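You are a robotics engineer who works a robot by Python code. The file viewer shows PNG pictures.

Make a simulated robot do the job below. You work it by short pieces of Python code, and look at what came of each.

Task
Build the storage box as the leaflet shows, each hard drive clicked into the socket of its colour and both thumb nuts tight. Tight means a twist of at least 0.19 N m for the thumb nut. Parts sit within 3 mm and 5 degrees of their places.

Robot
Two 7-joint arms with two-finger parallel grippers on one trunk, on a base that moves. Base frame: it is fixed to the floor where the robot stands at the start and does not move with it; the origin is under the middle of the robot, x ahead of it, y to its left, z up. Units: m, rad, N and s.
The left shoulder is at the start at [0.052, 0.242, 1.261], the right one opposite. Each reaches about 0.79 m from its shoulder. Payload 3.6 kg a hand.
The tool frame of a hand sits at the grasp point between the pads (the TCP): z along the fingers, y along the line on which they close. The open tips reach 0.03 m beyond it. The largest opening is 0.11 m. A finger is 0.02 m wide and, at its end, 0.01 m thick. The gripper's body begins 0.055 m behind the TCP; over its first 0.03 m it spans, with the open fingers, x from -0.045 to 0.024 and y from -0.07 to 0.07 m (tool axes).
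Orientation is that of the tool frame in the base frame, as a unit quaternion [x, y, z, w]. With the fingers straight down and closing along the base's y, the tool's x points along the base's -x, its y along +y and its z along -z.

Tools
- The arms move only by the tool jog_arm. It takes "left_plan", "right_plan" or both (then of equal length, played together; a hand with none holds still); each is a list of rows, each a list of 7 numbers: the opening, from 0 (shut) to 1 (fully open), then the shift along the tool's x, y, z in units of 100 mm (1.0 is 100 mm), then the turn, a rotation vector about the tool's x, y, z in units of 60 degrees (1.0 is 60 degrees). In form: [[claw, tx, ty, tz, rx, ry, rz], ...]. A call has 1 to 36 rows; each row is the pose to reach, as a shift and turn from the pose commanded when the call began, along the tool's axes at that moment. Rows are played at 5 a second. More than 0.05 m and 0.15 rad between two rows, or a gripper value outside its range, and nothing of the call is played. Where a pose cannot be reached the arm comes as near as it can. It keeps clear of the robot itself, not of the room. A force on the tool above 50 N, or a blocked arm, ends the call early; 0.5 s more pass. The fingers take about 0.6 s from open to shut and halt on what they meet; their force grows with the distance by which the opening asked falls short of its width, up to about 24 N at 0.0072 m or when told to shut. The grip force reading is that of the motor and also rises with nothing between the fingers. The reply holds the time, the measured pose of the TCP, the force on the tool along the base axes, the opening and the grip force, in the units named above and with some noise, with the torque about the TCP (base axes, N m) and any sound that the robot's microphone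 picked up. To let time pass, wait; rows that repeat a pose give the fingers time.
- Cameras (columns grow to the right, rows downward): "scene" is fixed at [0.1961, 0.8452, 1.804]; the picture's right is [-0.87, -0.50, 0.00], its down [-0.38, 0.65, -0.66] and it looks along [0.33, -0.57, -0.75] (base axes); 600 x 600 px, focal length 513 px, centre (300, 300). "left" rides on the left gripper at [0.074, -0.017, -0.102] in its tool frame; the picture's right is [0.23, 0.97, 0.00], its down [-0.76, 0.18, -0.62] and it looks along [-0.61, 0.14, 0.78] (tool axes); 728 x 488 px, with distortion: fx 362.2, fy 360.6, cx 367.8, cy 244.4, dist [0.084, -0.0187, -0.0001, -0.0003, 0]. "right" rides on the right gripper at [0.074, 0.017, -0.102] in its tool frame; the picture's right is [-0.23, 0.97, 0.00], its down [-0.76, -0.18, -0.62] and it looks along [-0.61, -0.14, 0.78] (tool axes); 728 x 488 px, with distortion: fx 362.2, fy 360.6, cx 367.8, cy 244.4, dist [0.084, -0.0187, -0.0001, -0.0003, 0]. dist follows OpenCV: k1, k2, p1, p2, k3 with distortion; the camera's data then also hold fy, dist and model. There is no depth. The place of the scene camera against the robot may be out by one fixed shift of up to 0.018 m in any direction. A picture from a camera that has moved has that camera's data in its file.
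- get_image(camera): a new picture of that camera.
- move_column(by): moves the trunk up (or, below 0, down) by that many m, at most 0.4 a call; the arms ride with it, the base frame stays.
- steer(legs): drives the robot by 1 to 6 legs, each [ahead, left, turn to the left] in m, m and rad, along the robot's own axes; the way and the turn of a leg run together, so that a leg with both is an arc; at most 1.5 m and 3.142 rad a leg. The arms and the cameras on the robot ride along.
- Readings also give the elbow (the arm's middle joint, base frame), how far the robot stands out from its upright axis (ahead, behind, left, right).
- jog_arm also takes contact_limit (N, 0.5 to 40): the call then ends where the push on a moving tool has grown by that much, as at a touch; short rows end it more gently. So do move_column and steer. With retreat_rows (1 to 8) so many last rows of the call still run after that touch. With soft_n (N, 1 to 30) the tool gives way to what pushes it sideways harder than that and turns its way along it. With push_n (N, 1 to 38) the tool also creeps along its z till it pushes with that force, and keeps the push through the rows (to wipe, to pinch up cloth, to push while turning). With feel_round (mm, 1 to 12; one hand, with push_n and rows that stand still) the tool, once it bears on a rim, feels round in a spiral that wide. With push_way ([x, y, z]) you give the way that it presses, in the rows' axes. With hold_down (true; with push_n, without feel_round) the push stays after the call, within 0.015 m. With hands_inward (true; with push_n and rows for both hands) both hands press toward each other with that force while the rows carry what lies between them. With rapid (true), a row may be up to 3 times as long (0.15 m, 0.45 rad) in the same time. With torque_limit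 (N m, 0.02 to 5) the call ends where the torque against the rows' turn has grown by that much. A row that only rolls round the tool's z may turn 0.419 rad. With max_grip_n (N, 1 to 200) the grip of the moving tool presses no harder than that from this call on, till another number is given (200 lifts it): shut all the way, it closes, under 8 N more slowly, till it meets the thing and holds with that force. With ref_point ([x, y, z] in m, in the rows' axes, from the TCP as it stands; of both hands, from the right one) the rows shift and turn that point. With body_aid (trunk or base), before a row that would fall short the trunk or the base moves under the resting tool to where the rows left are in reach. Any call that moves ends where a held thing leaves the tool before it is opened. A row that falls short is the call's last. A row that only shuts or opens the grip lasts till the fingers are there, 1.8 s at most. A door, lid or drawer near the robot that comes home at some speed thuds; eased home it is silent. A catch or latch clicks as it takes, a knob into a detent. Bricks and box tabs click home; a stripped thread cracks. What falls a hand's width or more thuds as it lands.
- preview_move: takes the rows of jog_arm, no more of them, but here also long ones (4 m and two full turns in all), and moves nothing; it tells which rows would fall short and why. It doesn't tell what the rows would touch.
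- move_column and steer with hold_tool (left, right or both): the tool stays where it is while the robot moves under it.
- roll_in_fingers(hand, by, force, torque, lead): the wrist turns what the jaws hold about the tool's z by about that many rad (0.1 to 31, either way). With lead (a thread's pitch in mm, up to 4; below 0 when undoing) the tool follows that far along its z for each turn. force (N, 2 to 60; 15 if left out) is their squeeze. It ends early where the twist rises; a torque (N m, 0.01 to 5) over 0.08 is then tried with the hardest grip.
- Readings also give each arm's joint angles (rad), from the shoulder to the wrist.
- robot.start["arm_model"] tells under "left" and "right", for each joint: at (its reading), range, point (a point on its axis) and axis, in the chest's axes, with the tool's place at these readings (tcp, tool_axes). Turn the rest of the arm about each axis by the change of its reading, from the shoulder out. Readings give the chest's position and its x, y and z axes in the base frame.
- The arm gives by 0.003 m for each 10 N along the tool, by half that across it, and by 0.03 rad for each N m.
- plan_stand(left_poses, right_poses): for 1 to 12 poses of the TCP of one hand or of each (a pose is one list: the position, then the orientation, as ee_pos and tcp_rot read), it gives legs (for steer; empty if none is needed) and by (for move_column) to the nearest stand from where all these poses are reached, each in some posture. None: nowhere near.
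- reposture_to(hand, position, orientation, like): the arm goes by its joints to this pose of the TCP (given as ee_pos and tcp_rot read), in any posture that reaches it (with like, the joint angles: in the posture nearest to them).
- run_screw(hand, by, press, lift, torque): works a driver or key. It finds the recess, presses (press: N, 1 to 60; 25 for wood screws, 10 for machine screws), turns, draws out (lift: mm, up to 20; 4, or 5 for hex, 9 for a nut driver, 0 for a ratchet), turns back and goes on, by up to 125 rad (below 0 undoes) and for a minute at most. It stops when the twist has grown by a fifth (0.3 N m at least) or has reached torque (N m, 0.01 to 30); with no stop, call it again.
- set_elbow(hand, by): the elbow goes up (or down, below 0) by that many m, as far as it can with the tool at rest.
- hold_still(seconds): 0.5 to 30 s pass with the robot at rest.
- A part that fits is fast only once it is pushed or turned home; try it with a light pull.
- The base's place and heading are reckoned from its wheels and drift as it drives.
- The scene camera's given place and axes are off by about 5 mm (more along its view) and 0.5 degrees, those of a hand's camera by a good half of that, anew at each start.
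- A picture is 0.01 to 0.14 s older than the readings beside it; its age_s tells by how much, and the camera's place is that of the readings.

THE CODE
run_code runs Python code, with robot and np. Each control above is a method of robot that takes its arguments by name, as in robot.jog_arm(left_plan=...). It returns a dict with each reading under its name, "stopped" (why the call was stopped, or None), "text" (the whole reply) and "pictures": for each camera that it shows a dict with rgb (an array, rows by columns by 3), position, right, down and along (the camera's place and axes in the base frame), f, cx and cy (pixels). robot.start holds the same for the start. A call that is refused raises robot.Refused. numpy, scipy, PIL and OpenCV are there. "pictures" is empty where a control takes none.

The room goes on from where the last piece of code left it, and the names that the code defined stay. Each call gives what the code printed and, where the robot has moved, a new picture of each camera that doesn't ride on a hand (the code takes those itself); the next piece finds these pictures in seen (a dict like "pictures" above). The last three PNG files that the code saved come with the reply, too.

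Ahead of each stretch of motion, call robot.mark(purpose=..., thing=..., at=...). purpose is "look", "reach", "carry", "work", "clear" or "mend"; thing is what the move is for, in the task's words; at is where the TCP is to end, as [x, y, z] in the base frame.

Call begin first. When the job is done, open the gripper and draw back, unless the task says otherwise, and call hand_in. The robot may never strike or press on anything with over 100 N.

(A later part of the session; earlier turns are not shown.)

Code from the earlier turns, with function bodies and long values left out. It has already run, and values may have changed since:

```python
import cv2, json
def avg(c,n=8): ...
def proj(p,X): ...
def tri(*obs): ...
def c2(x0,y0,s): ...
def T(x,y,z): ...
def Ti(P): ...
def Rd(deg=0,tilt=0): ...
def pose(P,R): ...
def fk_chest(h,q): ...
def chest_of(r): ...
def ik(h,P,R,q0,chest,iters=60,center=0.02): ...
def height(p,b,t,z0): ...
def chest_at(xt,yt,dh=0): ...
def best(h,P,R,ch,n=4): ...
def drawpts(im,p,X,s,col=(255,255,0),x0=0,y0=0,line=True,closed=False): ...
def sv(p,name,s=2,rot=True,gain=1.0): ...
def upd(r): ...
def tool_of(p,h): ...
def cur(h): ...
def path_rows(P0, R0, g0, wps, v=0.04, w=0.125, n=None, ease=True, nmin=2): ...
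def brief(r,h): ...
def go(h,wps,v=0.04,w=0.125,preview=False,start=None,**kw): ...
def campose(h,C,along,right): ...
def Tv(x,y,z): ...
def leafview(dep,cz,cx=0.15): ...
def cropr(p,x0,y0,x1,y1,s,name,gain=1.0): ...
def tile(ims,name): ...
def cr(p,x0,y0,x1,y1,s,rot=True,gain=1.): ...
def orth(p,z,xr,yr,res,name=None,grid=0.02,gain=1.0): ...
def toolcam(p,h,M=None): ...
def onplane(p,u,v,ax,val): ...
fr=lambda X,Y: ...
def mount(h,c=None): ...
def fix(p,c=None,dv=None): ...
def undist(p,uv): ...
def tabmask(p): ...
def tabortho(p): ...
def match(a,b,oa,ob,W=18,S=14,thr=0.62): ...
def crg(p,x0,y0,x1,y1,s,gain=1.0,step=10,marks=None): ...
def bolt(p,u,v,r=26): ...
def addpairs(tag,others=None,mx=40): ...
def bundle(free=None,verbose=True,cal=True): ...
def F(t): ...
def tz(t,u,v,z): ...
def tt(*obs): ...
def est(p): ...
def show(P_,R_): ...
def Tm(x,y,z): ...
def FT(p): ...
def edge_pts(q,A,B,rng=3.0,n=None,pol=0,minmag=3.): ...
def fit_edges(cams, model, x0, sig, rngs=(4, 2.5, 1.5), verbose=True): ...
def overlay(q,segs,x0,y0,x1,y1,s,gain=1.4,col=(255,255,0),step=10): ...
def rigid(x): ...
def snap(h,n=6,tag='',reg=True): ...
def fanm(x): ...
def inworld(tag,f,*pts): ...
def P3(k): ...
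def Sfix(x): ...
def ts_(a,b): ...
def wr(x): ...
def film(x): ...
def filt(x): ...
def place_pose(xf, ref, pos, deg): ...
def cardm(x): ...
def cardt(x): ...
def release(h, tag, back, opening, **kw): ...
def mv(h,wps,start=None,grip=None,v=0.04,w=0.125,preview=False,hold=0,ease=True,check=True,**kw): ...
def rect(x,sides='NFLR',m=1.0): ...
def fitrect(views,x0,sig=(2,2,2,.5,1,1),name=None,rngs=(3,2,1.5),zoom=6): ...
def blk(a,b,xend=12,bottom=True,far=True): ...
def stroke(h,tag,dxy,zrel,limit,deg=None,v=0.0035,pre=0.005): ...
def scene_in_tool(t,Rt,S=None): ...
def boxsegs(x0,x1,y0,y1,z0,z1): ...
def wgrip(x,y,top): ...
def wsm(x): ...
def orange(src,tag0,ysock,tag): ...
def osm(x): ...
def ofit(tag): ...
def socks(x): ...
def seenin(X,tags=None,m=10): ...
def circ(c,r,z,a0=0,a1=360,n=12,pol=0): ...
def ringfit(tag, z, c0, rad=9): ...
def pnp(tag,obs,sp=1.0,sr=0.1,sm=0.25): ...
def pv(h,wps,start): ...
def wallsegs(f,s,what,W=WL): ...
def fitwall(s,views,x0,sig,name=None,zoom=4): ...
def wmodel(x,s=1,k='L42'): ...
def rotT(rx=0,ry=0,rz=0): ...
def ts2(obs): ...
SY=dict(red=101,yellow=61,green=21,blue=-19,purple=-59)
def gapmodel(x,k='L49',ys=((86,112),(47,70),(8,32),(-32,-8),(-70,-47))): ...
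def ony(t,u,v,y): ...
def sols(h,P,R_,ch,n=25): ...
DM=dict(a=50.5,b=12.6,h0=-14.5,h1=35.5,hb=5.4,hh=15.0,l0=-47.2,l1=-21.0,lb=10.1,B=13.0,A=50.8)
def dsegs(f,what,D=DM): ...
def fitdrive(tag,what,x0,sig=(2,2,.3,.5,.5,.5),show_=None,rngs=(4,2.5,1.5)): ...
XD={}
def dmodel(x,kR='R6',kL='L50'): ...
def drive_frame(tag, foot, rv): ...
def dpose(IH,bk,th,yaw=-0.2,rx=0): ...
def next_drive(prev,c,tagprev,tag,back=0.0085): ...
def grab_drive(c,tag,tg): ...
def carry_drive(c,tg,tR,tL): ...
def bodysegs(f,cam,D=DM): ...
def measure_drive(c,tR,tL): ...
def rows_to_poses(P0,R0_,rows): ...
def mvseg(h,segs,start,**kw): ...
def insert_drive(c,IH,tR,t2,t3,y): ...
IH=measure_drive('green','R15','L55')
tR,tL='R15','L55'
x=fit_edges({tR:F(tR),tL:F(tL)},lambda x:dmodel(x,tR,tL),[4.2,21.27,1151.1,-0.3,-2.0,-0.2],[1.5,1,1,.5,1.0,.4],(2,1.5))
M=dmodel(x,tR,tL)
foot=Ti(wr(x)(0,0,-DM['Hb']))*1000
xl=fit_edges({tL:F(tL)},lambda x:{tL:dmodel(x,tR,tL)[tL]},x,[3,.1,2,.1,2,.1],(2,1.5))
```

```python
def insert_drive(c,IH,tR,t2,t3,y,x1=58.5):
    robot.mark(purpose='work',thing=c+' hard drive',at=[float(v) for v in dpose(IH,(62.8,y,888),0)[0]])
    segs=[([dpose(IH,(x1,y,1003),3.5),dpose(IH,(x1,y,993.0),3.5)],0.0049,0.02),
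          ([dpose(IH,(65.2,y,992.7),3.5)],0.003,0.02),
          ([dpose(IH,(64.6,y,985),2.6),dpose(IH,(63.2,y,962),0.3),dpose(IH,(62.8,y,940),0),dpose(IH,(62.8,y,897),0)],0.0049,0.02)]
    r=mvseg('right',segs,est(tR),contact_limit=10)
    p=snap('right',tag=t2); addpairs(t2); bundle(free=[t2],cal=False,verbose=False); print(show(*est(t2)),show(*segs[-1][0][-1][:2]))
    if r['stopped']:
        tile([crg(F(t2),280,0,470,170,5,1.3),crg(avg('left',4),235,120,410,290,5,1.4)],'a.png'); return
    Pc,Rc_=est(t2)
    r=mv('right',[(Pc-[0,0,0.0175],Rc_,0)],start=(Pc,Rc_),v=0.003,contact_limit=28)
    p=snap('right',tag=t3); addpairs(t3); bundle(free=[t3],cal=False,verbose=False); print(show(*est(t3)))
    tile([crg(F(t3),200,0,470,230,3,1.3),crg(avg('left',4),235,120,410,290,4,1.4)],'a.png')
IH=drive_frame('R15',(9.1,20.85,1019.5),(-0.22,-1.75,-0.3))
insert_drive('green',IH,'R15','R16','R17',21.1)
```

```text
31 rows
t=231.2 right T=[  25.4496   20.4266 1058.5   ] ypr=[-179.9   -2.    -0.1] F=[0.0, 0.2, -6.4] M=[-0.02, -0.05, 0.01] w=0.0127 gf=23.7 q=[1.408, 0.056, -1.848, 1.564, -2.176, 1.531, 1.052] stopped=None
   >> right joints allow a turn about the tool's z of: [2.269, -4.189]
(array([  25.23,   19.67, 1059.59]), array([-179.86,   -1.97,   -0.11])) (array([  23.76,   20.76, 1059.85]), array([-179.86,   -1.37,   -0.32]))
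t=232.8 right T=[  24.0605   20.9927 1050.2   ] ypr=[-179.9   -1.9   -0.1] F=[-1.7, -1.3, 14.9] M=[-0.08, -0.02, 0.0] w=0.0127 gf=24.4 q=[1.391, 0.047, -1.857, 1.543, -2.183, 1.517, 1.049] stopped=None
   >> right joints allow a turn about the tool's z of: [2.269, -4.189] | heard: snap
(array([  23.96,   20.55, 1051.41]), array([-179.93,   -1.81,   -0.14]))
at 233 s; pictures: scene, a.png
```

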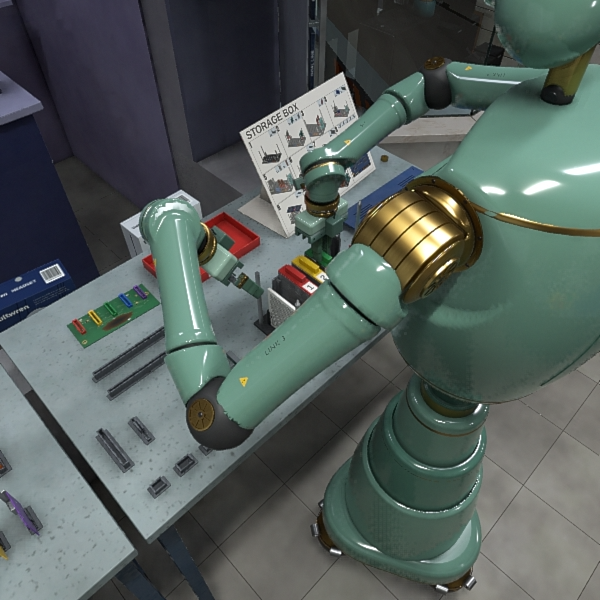

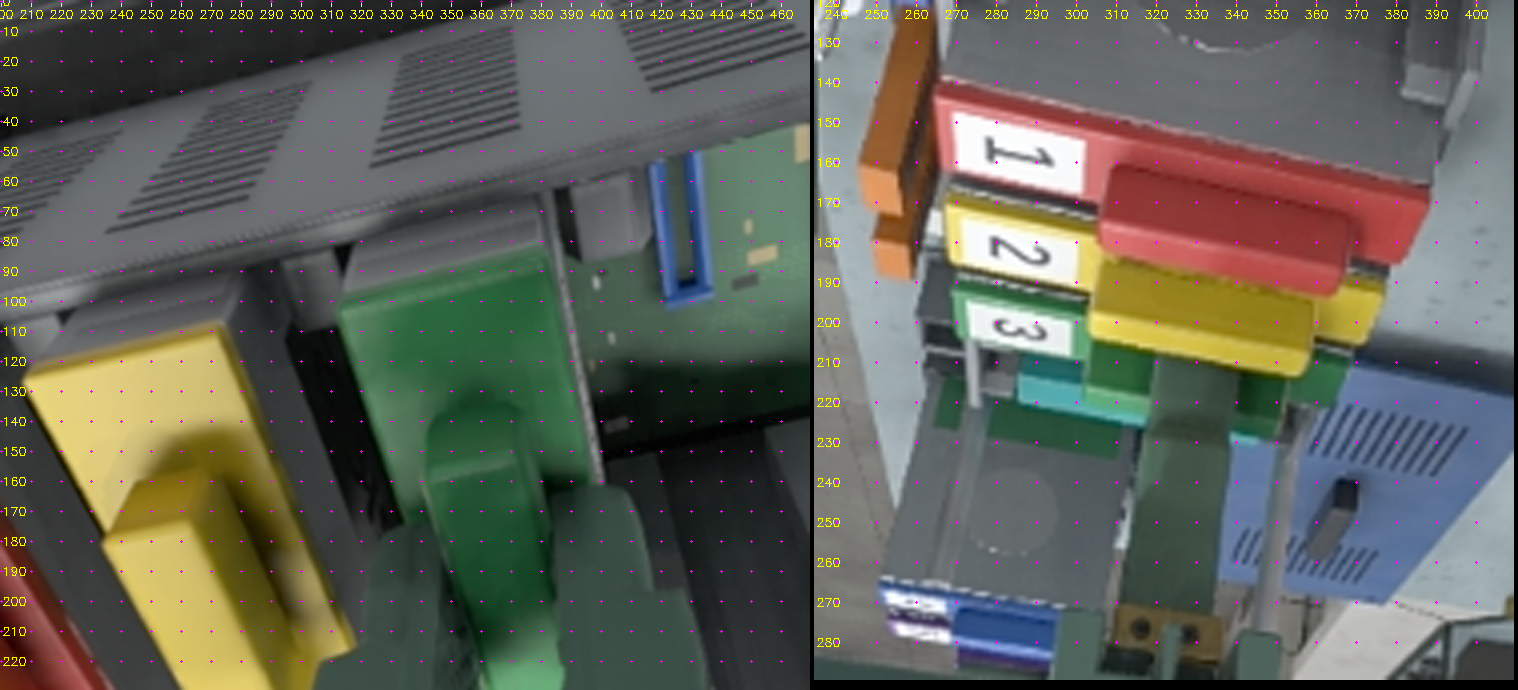

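```python
next_drive('green','blue','R17','R18',back=0.007)
```

```text
t=233.5 right T=[  24.1366   20.7025 1049.7   ] ypr=[-179.8   -1.5   -0.2] F=[0.4, 0.2, 3.3] M=[-0.04, -0.05, 0.03] w=0.0237 gf=0.0 q=[1.391, 0.051, -1.857, 1.552, -2.19, 1.515, 1.058] stopped=None
   >> right joints allow a turn about the tool's z of: [2.269, -4.189]
t=236.7 right T=[ -27.1231 -313.5458 1063.3   ] ypr=[179.8   0.2  -0.1] F=[-0.4, -0.2, 0.0] M=[0.02, -0.05, 0.01] w=0.0237 gf=0.0 q=[1.574, 1.121, -2.1, 2.164, -2.283, 1.328, 0.702] stopped=None
   >> right joints allow a turn about the tool's z of: [2.443, -3.84]
{'R1': 3, 'R0': 4, 'R3': 3, 'R5': 3, 'R14': 6, 'R14g': 6}
(array([ -27.11, -314.53, 1065.38]), array([179.69,   0.22,  -0.18]))
fit [ -38.34 -313.8  1005.36    0.02   -0.29   -0.42] sd [0.15 0.06 0.26 0.23 0.14 0.1 ] 
  res [(6, -0.81), (11, -0.16), (25, 0.76), (19, -0.2), (6, 0.06), (5, 0.73), (21, 0.83), (24, 0.12), (10, 0.28), (5, -0.2)]
at 237 s; pictures: scene, a.png
```

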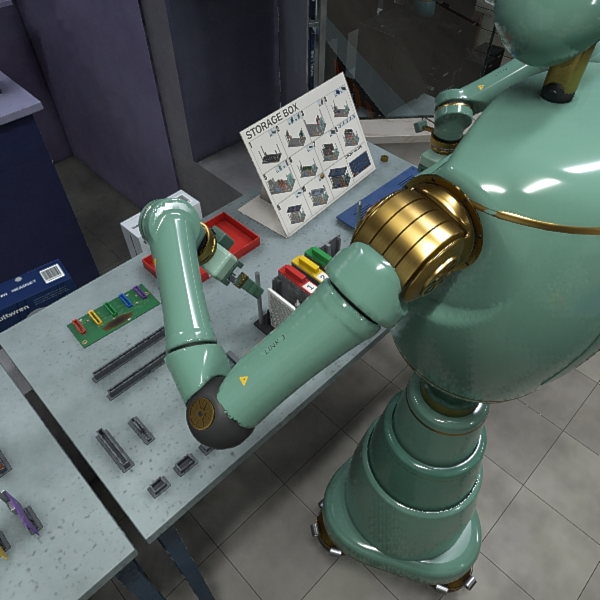

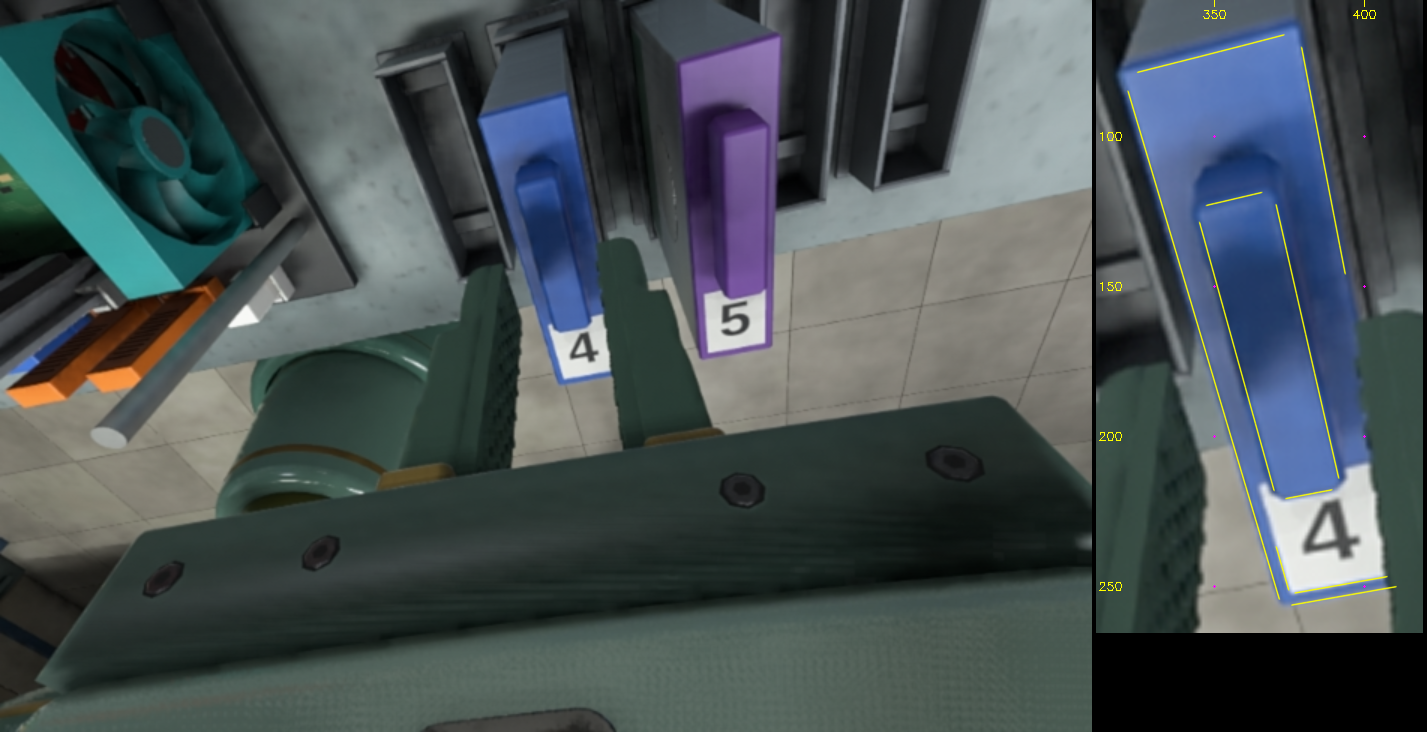

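```python
def grab_drive(c,tag,tg,off=7):
    x=XD[c+'2']; Rr=Rd(-180+x[5]+0.1); G=np.array([x[0]+off,x[1]-0.2,x[2]+31.5])
    r=mv('right',[(Tm(G[0],G[1],G[2]+16),Rr,0.22),(Tm(*G),Rr,0.22)],start=est(tag),v=0.012,contact_limit=6)
    assert not r['stopped']
    r=mv('right',[],grip=0.0); assert 0.011<r['right_width']<0.0145
    p=snap('right',tag=tg); addpairs(tg); bundle(free=[tg],cal=False,verbose=False); print(show(*est(tg)))
def capoffset(tag):
    # x' of the cap centre from the silhouette of its far (front) edge and label
    Pp,ypr=show(*est(tag)); best=None; q=F(tag)
    g=cv2.GaussianBlur(q['rgb'].astype(np.float32),(0,0),0.8); sat=g.max(2)-g.min(2)
    xs=np.arange(-16,-2,0.1); sc=[]
    for d in xs:
        v=[]
        for e in (0.5,-0.5):
            uv=proj(q,np.array([Tm(Pp[0]+d+50.4+e,Pp[1]+0.4+yy,Pp[2]-31.5-5.5) for yy in np.linspace(-9,9,10)])).astype(np.float32)
            v.append(cv2.remap(sat,uv[:,:1],uv[:,1:],cv2.INTER_LINEAR).mean())
        sc.append(v[1]-v[0])
    return xs[int(np.argmax(sc))]
print([round(capoffset(t),1) for t in ('R6','R11','R15')])
```

```text
[np.float64(-9.3), np.float64(-11.3), np.float64(-12.1)]
at 237 s; pictures: none, as the robot has not moved
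```

```python
def measure_drive(c,tR,tL):
    Pp,ypr=show(*est(tR)); y=SY[c]; d=capoffset(tR)+0.3; print('cap offset',d)
    x=fit_edges({tR:F(tR),tL:F(tL)},lambda x:dmodel(x,tR,tL),[Pp[0]+d,Pp[1]+0.5,Pp[2]-31.3,-0.2,-0.6-ypr[1],-0.2],[1.0,1,1,.3,.8,.3],(3,2,1.5))
    M=dmodel(x,tR,tL)
    foot=Ti(wr(x)(0,0,-DM['Hb']))*1000; print('foot',foot.round(2),'TCP-foot',(Pp-foot).round(2))
    wm=lambda g:{tR:[(Tm(g[0],y-28,996.7),Tm(g[0],y-24,996.7)),(Tm(g[0]-3.7,y-28,996.7),Tm(g[0]-3.7,y-20,996.7)),(Tm(g[1],y-11,996.7),Tm(g[1],y+11,996.7)),
                     (Tm(g[1]-1.5,g[2]+3.93,996.7),Tm(g[1]-9,g[2]+3.93,996.7)),(Tm(g[0]+1.5,g[3]+3.93,996.7),Tm(g[0]+9,g[3]+3.93,996.7)),(Tm(g[0]+1.5,g[3]-3.93,996.7),Tm(g[0]+9,g[3]-3.93,996.7))][:(6 if y>-50 else 3)]}
    g=fit_edges({tR:F(tR)},wm,[-39,62.8,y-20,y-20],[1.5,1.5,1.5,1.5],(2.5,1.5))
    tile([overlay(F(tR),M[tR]+wm(g)[tR],285,0,440,170,5,1.3),overlay(F(tL),M[tL],230,140,410,310,5,1.3)],'a.png')
    return drive_frame(tR,foot+[0,0,0.3],x[3:6])
grab_drive('blue','R18','R18g')
carry_drive('blue','R18g','R19','L56')
IH=measure_drive('blue','R19','L56'); print(IH[0]*1000)
```

```text
t=238.4 right T=[ -30.5482 -313.1003 1034.7   ] ypr=[179.8  -0.1   0.1] F=[-0.2, -0.4, 0.2] M=[-0.01, -0.01, 0.02] w=0.0237 gf=0.1 q=[1.496, 1.087, -2.107, 2.119, -2.325, 1.272, 0.745] stopped=None
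   >> right joints allow a turn about the tool's z of: [2.443, -3.84]
t=238.9 right T=[ -30.9954 -312.1838 1034.8   ] ypr=[179.8   0.    0.1] F=[-0.5, -0.3, 1.3] M=[-0.03, 0.0, 0.01] w=0.0128 gf=23.8 q=[1.496, 1.086, -2.107, 2.121, -2.328, 1.274, 0.749] stopped=None
   >> right joints allow a turn about the tool's z of: [2.443, -3.84]
(array([ -31.3 , -312.99, 1036.  ]), array([179.81,  -0.13,   0.17]))
t=242.7 right T=[  20.9306  -18.7008 1181.2   ] ypr=[-179.7    0.1   -0.1] F=[0.9, -0.4, -6.4] M=[0.01, -0.04, -0.02] w=0.0128 gf=24.1 q=[1.667, 0.213, -1.763, 1.834, -2.046, 1.653, 1.061] stopped=None
   >> right joints allow a turn about the tool's z of: [2.443, -4.014]
{'L1b': 4, 'R1': 3, 'L8': 8, 'L16': 3, 'L28': 5, 'L31': 4, 'L40': 29, 'L41': 28, 'L41g': 26, 'L45': 22, 'L46': 8, 'L46g': 7, 'R6': 40, 'R7': 40, 'R8': 40, 'R9': 40, 'R11': 40, 'R12': 30, 'R13': 26, 'R15': 40, 'R16': 19, 'R17': 19}
(array([  19.71,  -19.59, 1182.47]), array([-179.8 ,   -0.01,   -0.1 ]))
cap offset -6.700000000000032
fit [  12.96  -19.06 1151.16   -0.38   -0.49   -0.2 ] sd [0.07 0.13 0.2  0.09 0.05 0.21] 
  res [(19, -0.24), (2, -0.06), (11, 0.15), (19, -0.08), (7, 0.18), (10, 0.1), (10, -0.76), (13, 0.43), None, (8, -0.04), (10, 0.06), (8, 0.17), (10, 0.28), (25, 0.23)]
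foot [  14.09  -19.92 1019.17] TCP-foot [  5.62   0.33 163.3 ]
fit [-39.79  62.17 -39.75 -39.92] sd [0.13 0.11 0.12 0.11] 
  res [(3, -0.22), (3, 0.07), (10, 0.09), (4, 0.03), (3, -0.03), (3, 0.01)]
[ -5.5718   0.5861 163.0017]
at 243 s; pictures: scene, a.png
```

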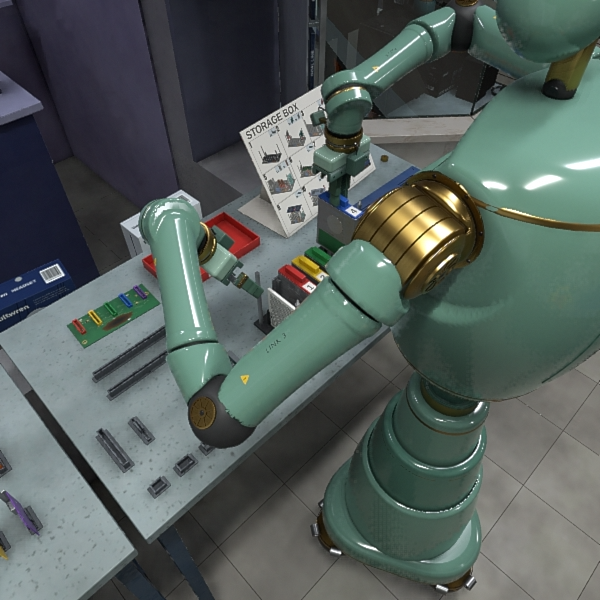

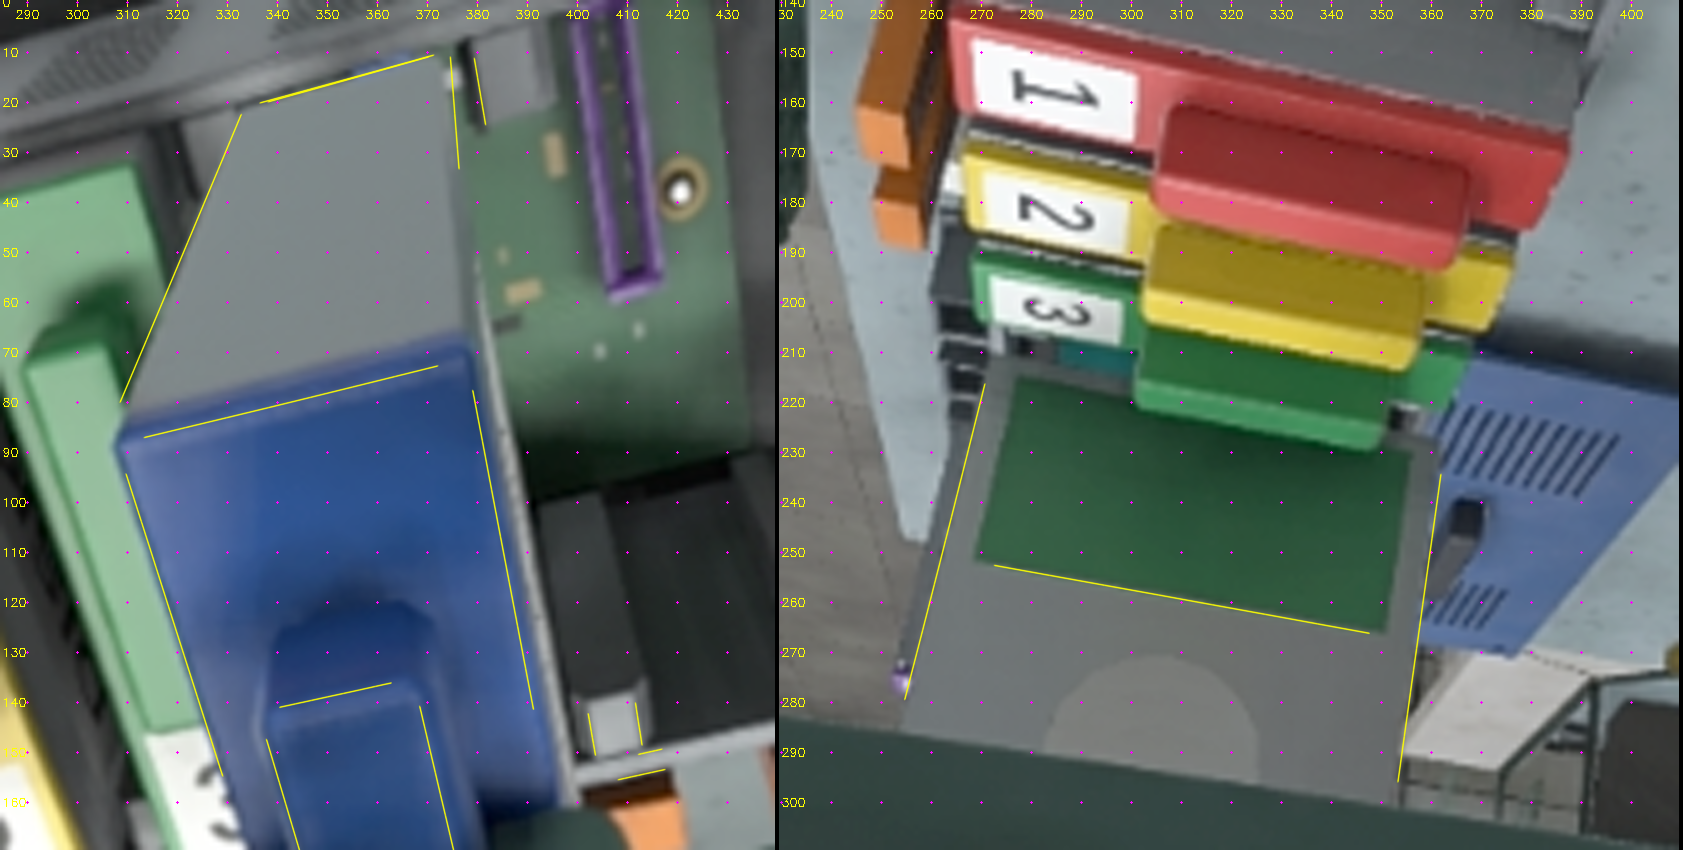

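```python
insert_drive('blue',IH,'R19','R20','R21',-19.4,x1=58.3)
```

```text
30 rows
t=249.5 right T=[  19.4036  -18.7913 1059.6   ] ypr=[-179.8   -0.6   -0.5] F=[0.2, -0.2, -6.4] M=[-0.02, -0.06, 0.02] w=0.0128 gf=24.0 q=[1.431, 0.18, -1.897, 1.709, -2.201, 1.468, 1.11] stopped=None
   >> right joints allow a turn about the tool's z of: [2.269, -4.189]
(array([  18.09,  -21.02, 1061.33]), array([-179.82,   -0.72,   -0.61])) (array([  19.06,  -19.96, 1059.95]), array([-179.8 ,   -0.51,   -0.47]))
t=251.2 right T=[  18.6297  -18.9943 1049.2   ] ypr=[-179.7   -0.3   -0.4] F=[0.7, 1.3, 14.2] M=[-0.11, 0.07, 0.01] w=0.0128 gf=23.5 q=[1.412, 0.169, -1.908, 1.686, -2.213, 1.454, 1.11] stopped=None
   >> right joints allow a turn about the tool's z of: [2.269, -4.189] | heard: snap
(array([  18.46,  -19.34, 1051.4 ]), array([-179.68,   -0.51,   -0.42]))
at 251 s; pictures: scene, a.png
```

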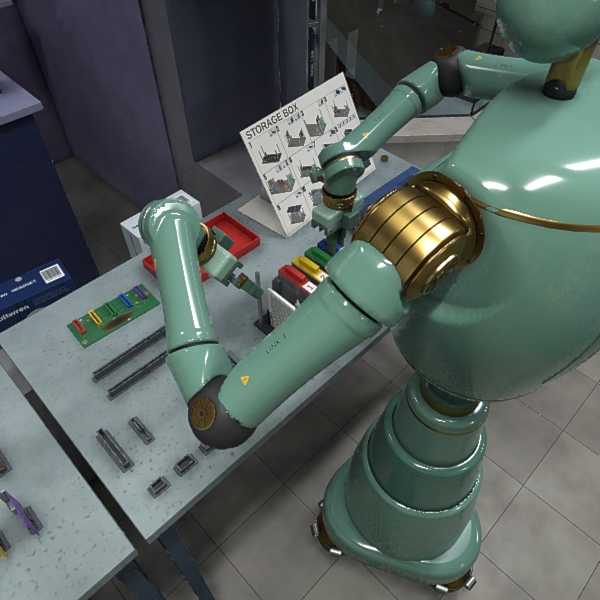

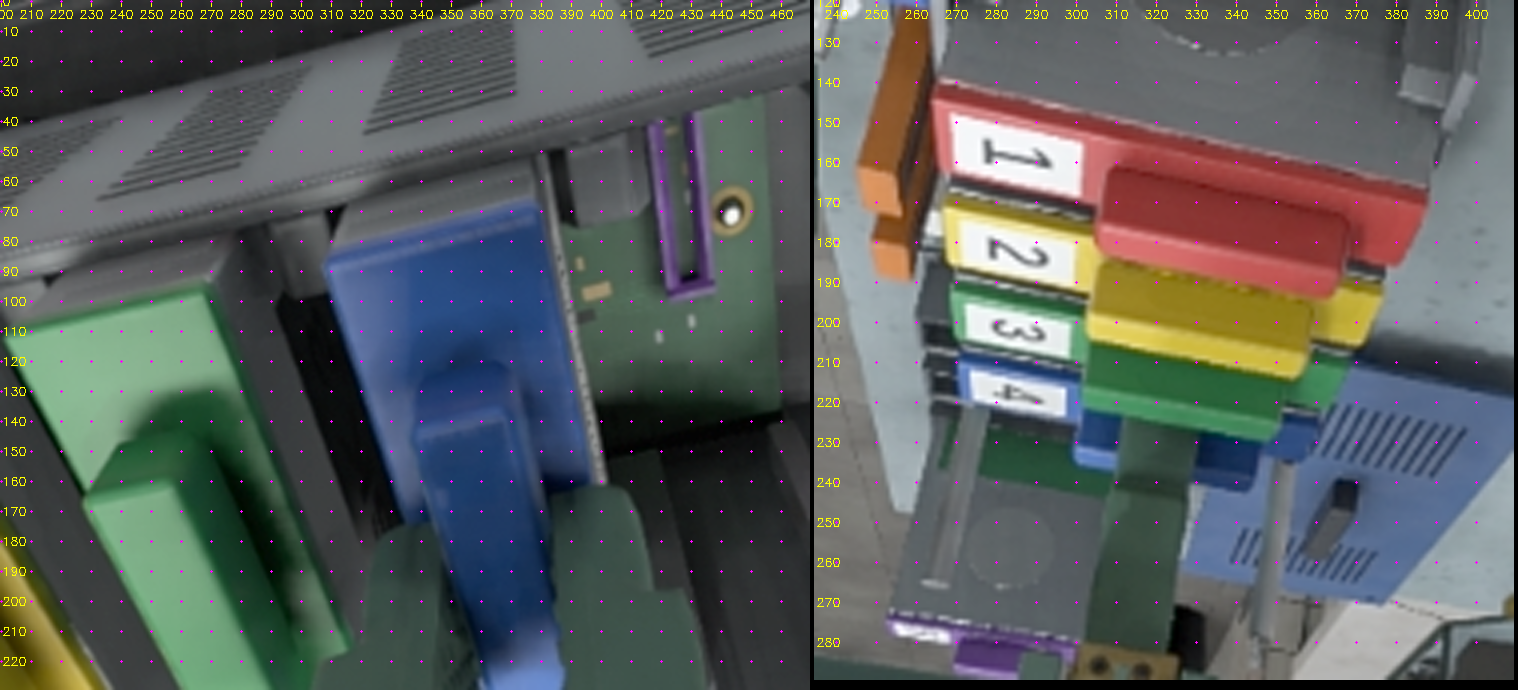

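```python
XD['purple'][0]-=2
next_drive('blue','purple','R21','R22',back=0.007)
```

```text
t=252.1 right T=[  18.4094  -20.913  1050.7   ] ypr=[-179.7   -0.3   -0.4] F=[0.0, 1.2, 0.1] M=[0.03, 0.01, 0.01] w=0.0237 gf=0.1 q=[1.412, 0.173, -1.908, 1.695, -2.217, 1.456, 1.115] stopped=None
   >> right joints allow a turn about the tool's z of: [2.269, -4.189]
t=255.4 right T=[ -34.2925 -370.9438 1062.6   ] ypr=[179.4   0.1  -0.1] F=[-0.2, -0.1, -0.5] M=[0.0, -0.05, 0.03] w=0.0237 gf=0.1 q=[1.593, 1.269, -2.131, 2.107, -2.241, 1.288, 0.513] stopped=None
   >> right joints allow a turn about the tool's z of: [2.618, -3.665]
{'R1': 3, 'R0': 4, 'R2': 9, 'R3': 12, 'R4': 8, 'R4g': 8, 'R5': 12, 'R14': 19, 'R14g': 19, 'R18': 15, 'R18g': 8}
(array([ -33.56, -372.15, 1064.6 ]), array([179.31,  -0.03,  -0.19]))
fit [ -38.97 -369.35 1004.69   -0.15   -0.16   -0.44] sd [0.15 0.06 0.27 0.23 0.15 0.09] 
  res [None, (11, -0.26), (21, 0.75), (20, -0.18), (6, -0.13), (5, 0.72), (18, 0.98), (21, 0.09), (10, 0.17), (5, -0.09)]
at 255 s; pictures: scene, a.png
```

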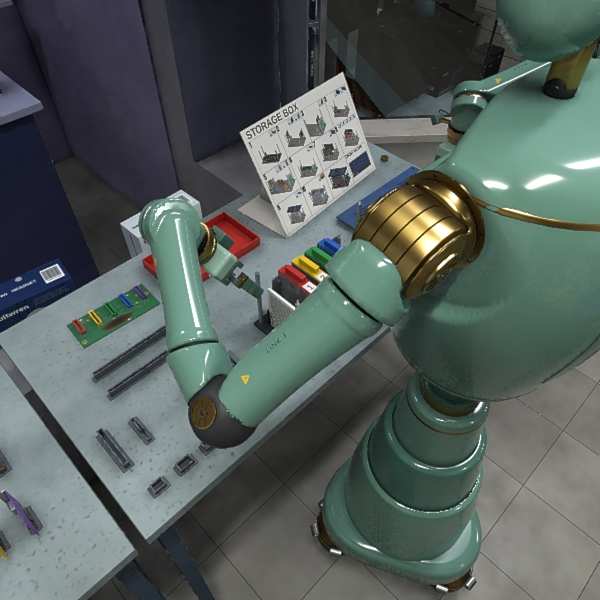

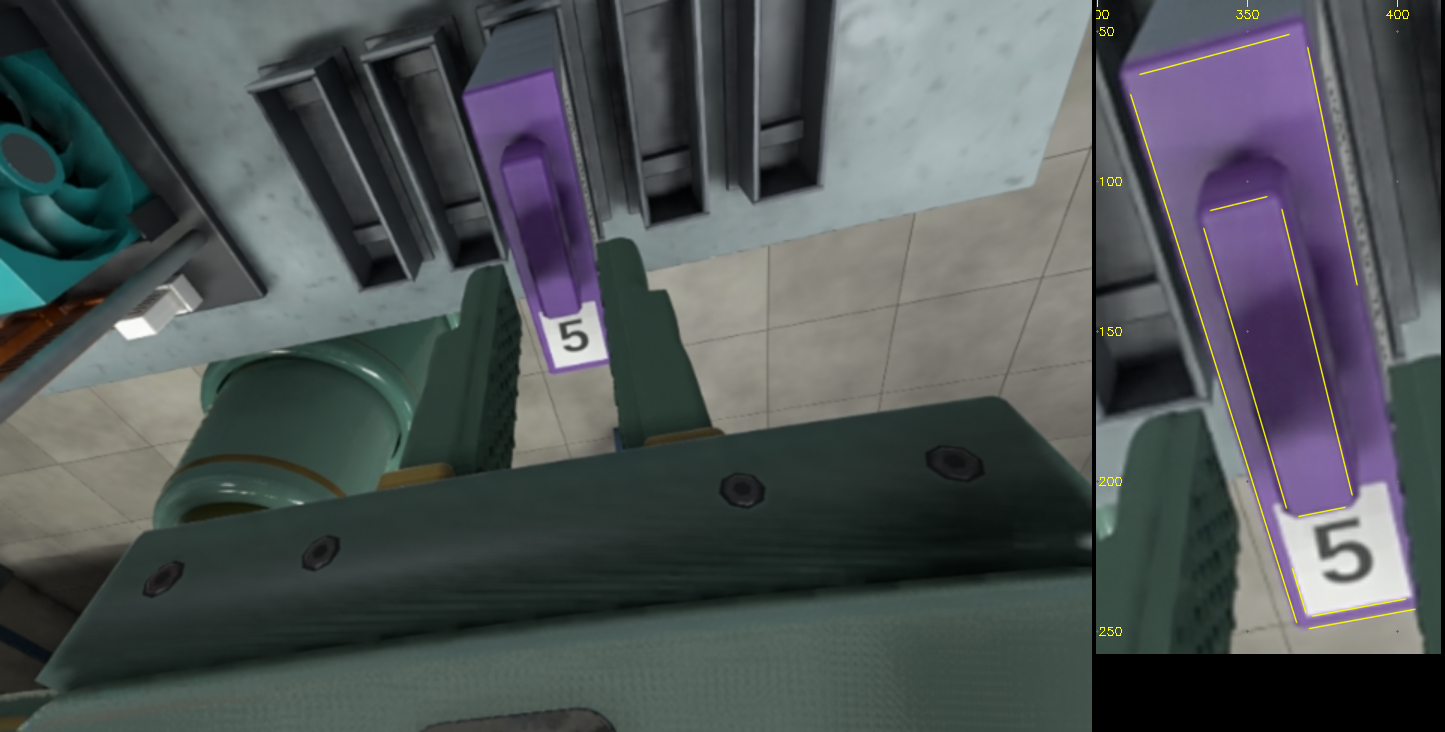

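```python
grab_drive('purple','R22','R22g')
carry_drive('purple','R22g','R23','L57')
IH=measure_drive('purple','R23','L57'); print(IH[0]*1000)
```

```text
t=257.1 right T=[ -31.0325 -367.6074 1034.3   ] ypr=[179.9   0.1  -0. ] F=[-0.2, 0.1, -0.1] M=[-0.01, -0.03, -0.01] w=0.0237 gf=0.0 q=[1.513, 1.216, -2.131, 2.047, -2.258, 1.208, 0.557] stopped=None
   >> right joints allow a turn about the tool's z of: [2.443, -3.665]
t=257.6 right T=[ -30.8596 -367.8722 1034.9   ] ypr=[179.9  -0.   -0.1] F=[0.0, -1.4, 0.0] M=[0.02, -0.01, 0.02] w=0.0126 gf=23.9 q=[1.513, 1.216, -2.131, 2.051, -2.258, 1.21, 0.559] stopped=None
   >> right joints allow a turn about the tool's z of: [2.443, -3.665]
(array([ -31.5 , -368.26, 1036.58]), array([179.86,  -0.03,  -0.01]))
t=261.6 right T=[  20.1221  -57.7853 1182.6   ] ypr=[179.9   0.1  -0. ] F=[0.1, -0.1, -6.6] M=[0.0, -0.03, 0.0] w=0.0125 gf=23.7 q=[1.702, 0.332, -1.798, 1.925, -2.025, 1.618, 1.047] stopped=None
   >> right joints allow a turn about the tool's z of: [2.443, -4.014]
{'L8': 7, 'L28': 4, 'L31': 4, 'L40': 21, 'L41': 20, 'L41g': 19, 'L45': 15, 'R6': 27, 'R7': 28, 'R8': 29, 'R9': 28, 'R11': 29, 'R12': 26, 'R13': 26, 'R15': 31, 'R16': 19, 'R17': 19, 'R18': 5, 'R18g': 4, 'R19': 33, 'R22': 5, 'R22g': 4}
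(array([  20.18,  -58.57, 1181.51]), array([179.89,  -0.02,  -0.12]))
cap offset -6.900000000000031
fit [  13.39  -58.27 1150.49   -0.32   -0.51   -0.  ] sd [0.06 0.14 0.19 0.07 0.04 0.22] 
  res [(15, -0.19), (5, 0.11), (10, -0.11), (17, 0.13), (7, -0.19), (5, 0.04), (9, -0.72), (21, 0.21), None, (8, -0.16), (8, 0.07), (8, -0.42), (10, 0.61), (23, -0.03)]
foot [  14.58  -59.   1018.5 ] TCP-foot [  5.6    0.43 163.01]
fit [-39.91  62.87 -79.   -79.  ] sd [0.13 0.1  1.5  1.5 ] 
  res [(3, -0.21), (3, 0.26), (9, 0.0)]
[ -5.5611   0.7689 162.7131]
at 262 s; pictures: scene, a.png
```

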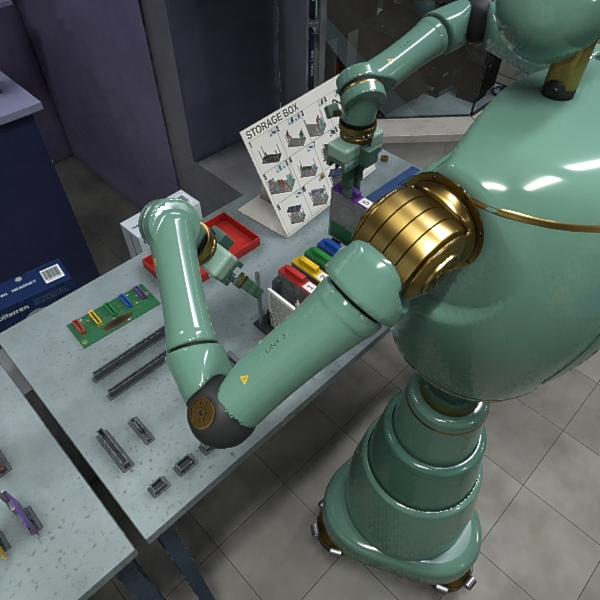

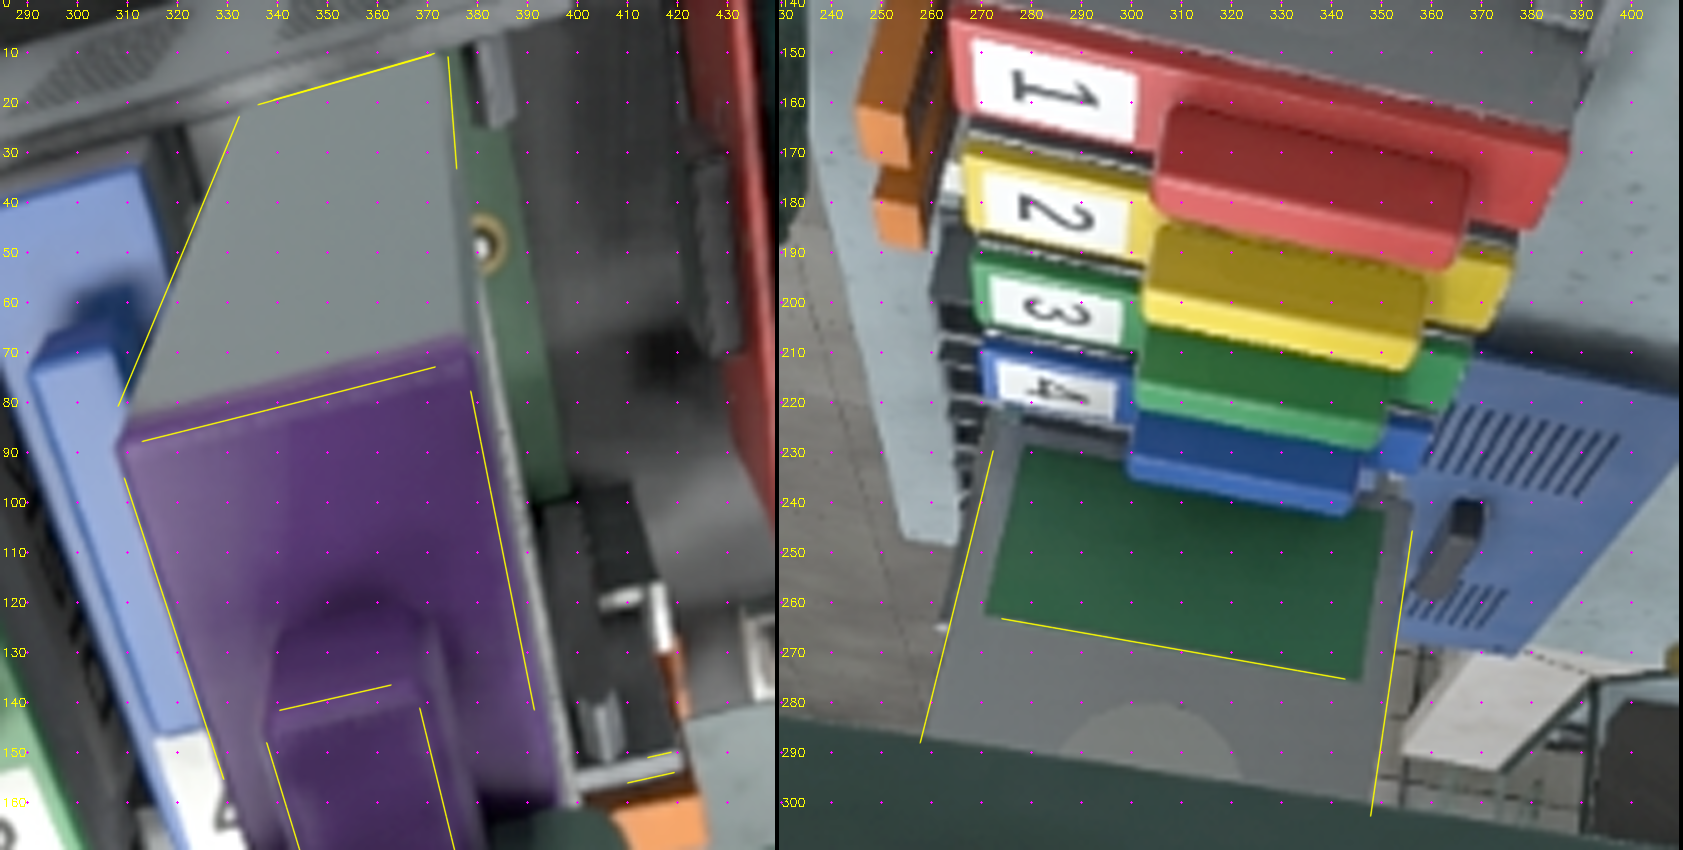

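```python
insert_drive('purple',IH,'R23','R24','R25',-58.8,x1=58.3)
```

```text
30 rows
t=268.4 right T=[  18.8235  -58.7463 1059.8   ] ypr=[179.9  -0.2  -0.1] F=[-1.1, 0.3, -5.8] M=[0.0, -0.03, 0.01] w=0.0125 gf=24.0 q=[1.463, 0.288, -1.93, 1.805, -2.204, 1.443, 1.115] stopped=None
   >> right joints allow a turn about the tool's z of: [2.269, -4.363]
(array([  18.34,  -58.66, 1060.73]), array([179.74,  -0.36,  -0.18])) (array([  19.12,  -59.12, 1059.66]), array([179.69,  -0.53,  -0.43]))
t=270.0 right T=[  19.3468  -59.953  1049.2   ] ypr=[179.8  -0.4  -0.1] F=[-1.3, -0.5, 13.4] M=[-0.08, 0.17, 0.03] w=0.0125 gf=23.5 q=[1.442, 0.281, -1.937, 1.777, -2.213, 1.428, 1.108] stopped=None
   >> right joints allow a turn about the tool's z of: [2.269, -4.363] | heard: snap
(array([  18.71,  -59.6 , 1051.61]), array([179.84,  -0.5 ,  -0.21]))
at 270 s; pictures: scene, a.png
```

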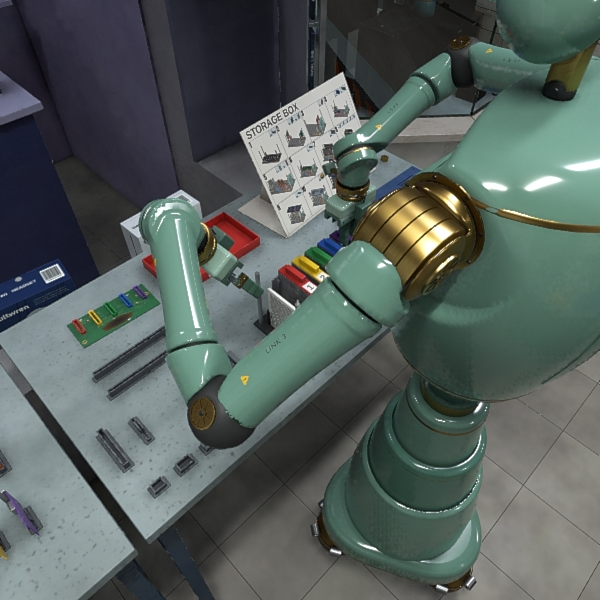

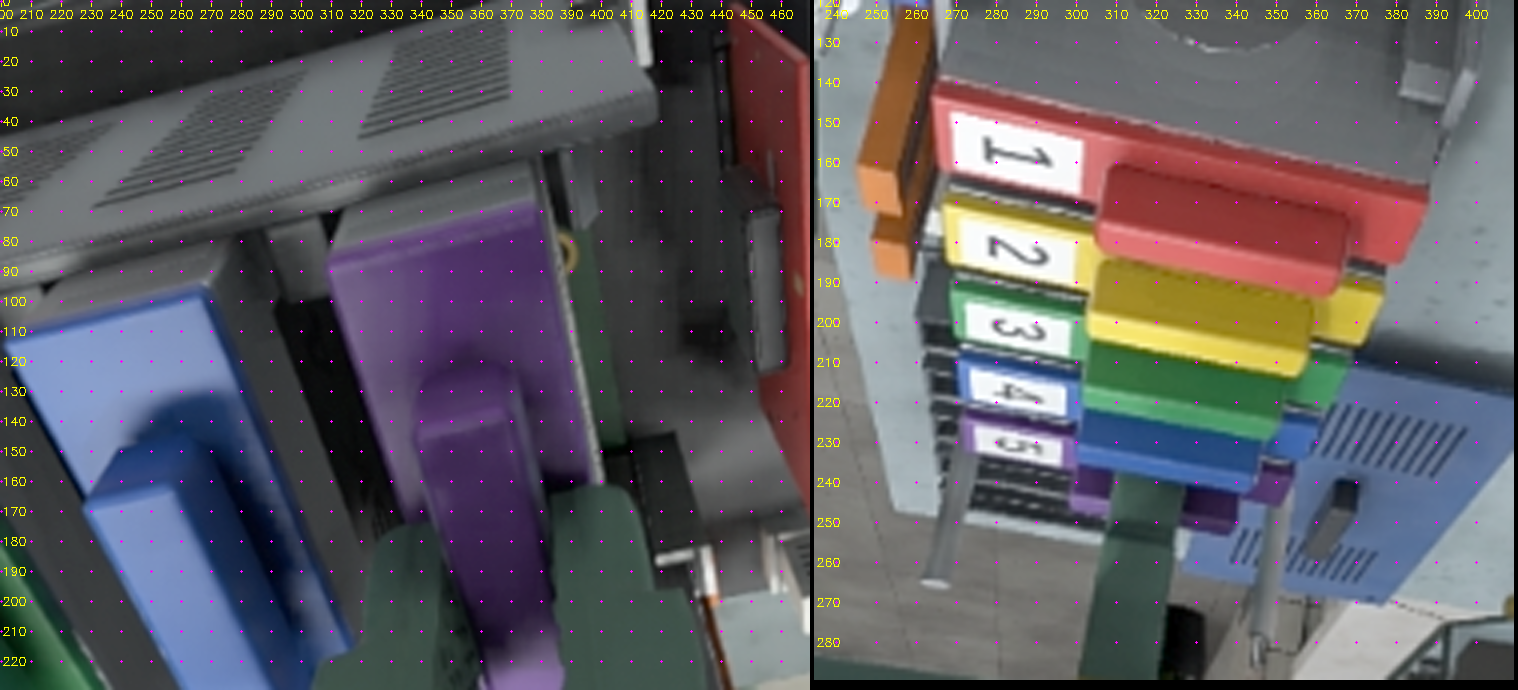

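```python
tile([crg(F('R1'),10,205,250,355,6,1.3)],'a.png')
tile([crg(F('R2'),230,0,390,160,6,1.3),crg(F('L49'),320,200,425,275,7,1.3)],'b.png')
```

```text
at 270 s; pictures: a.png, b.png
```

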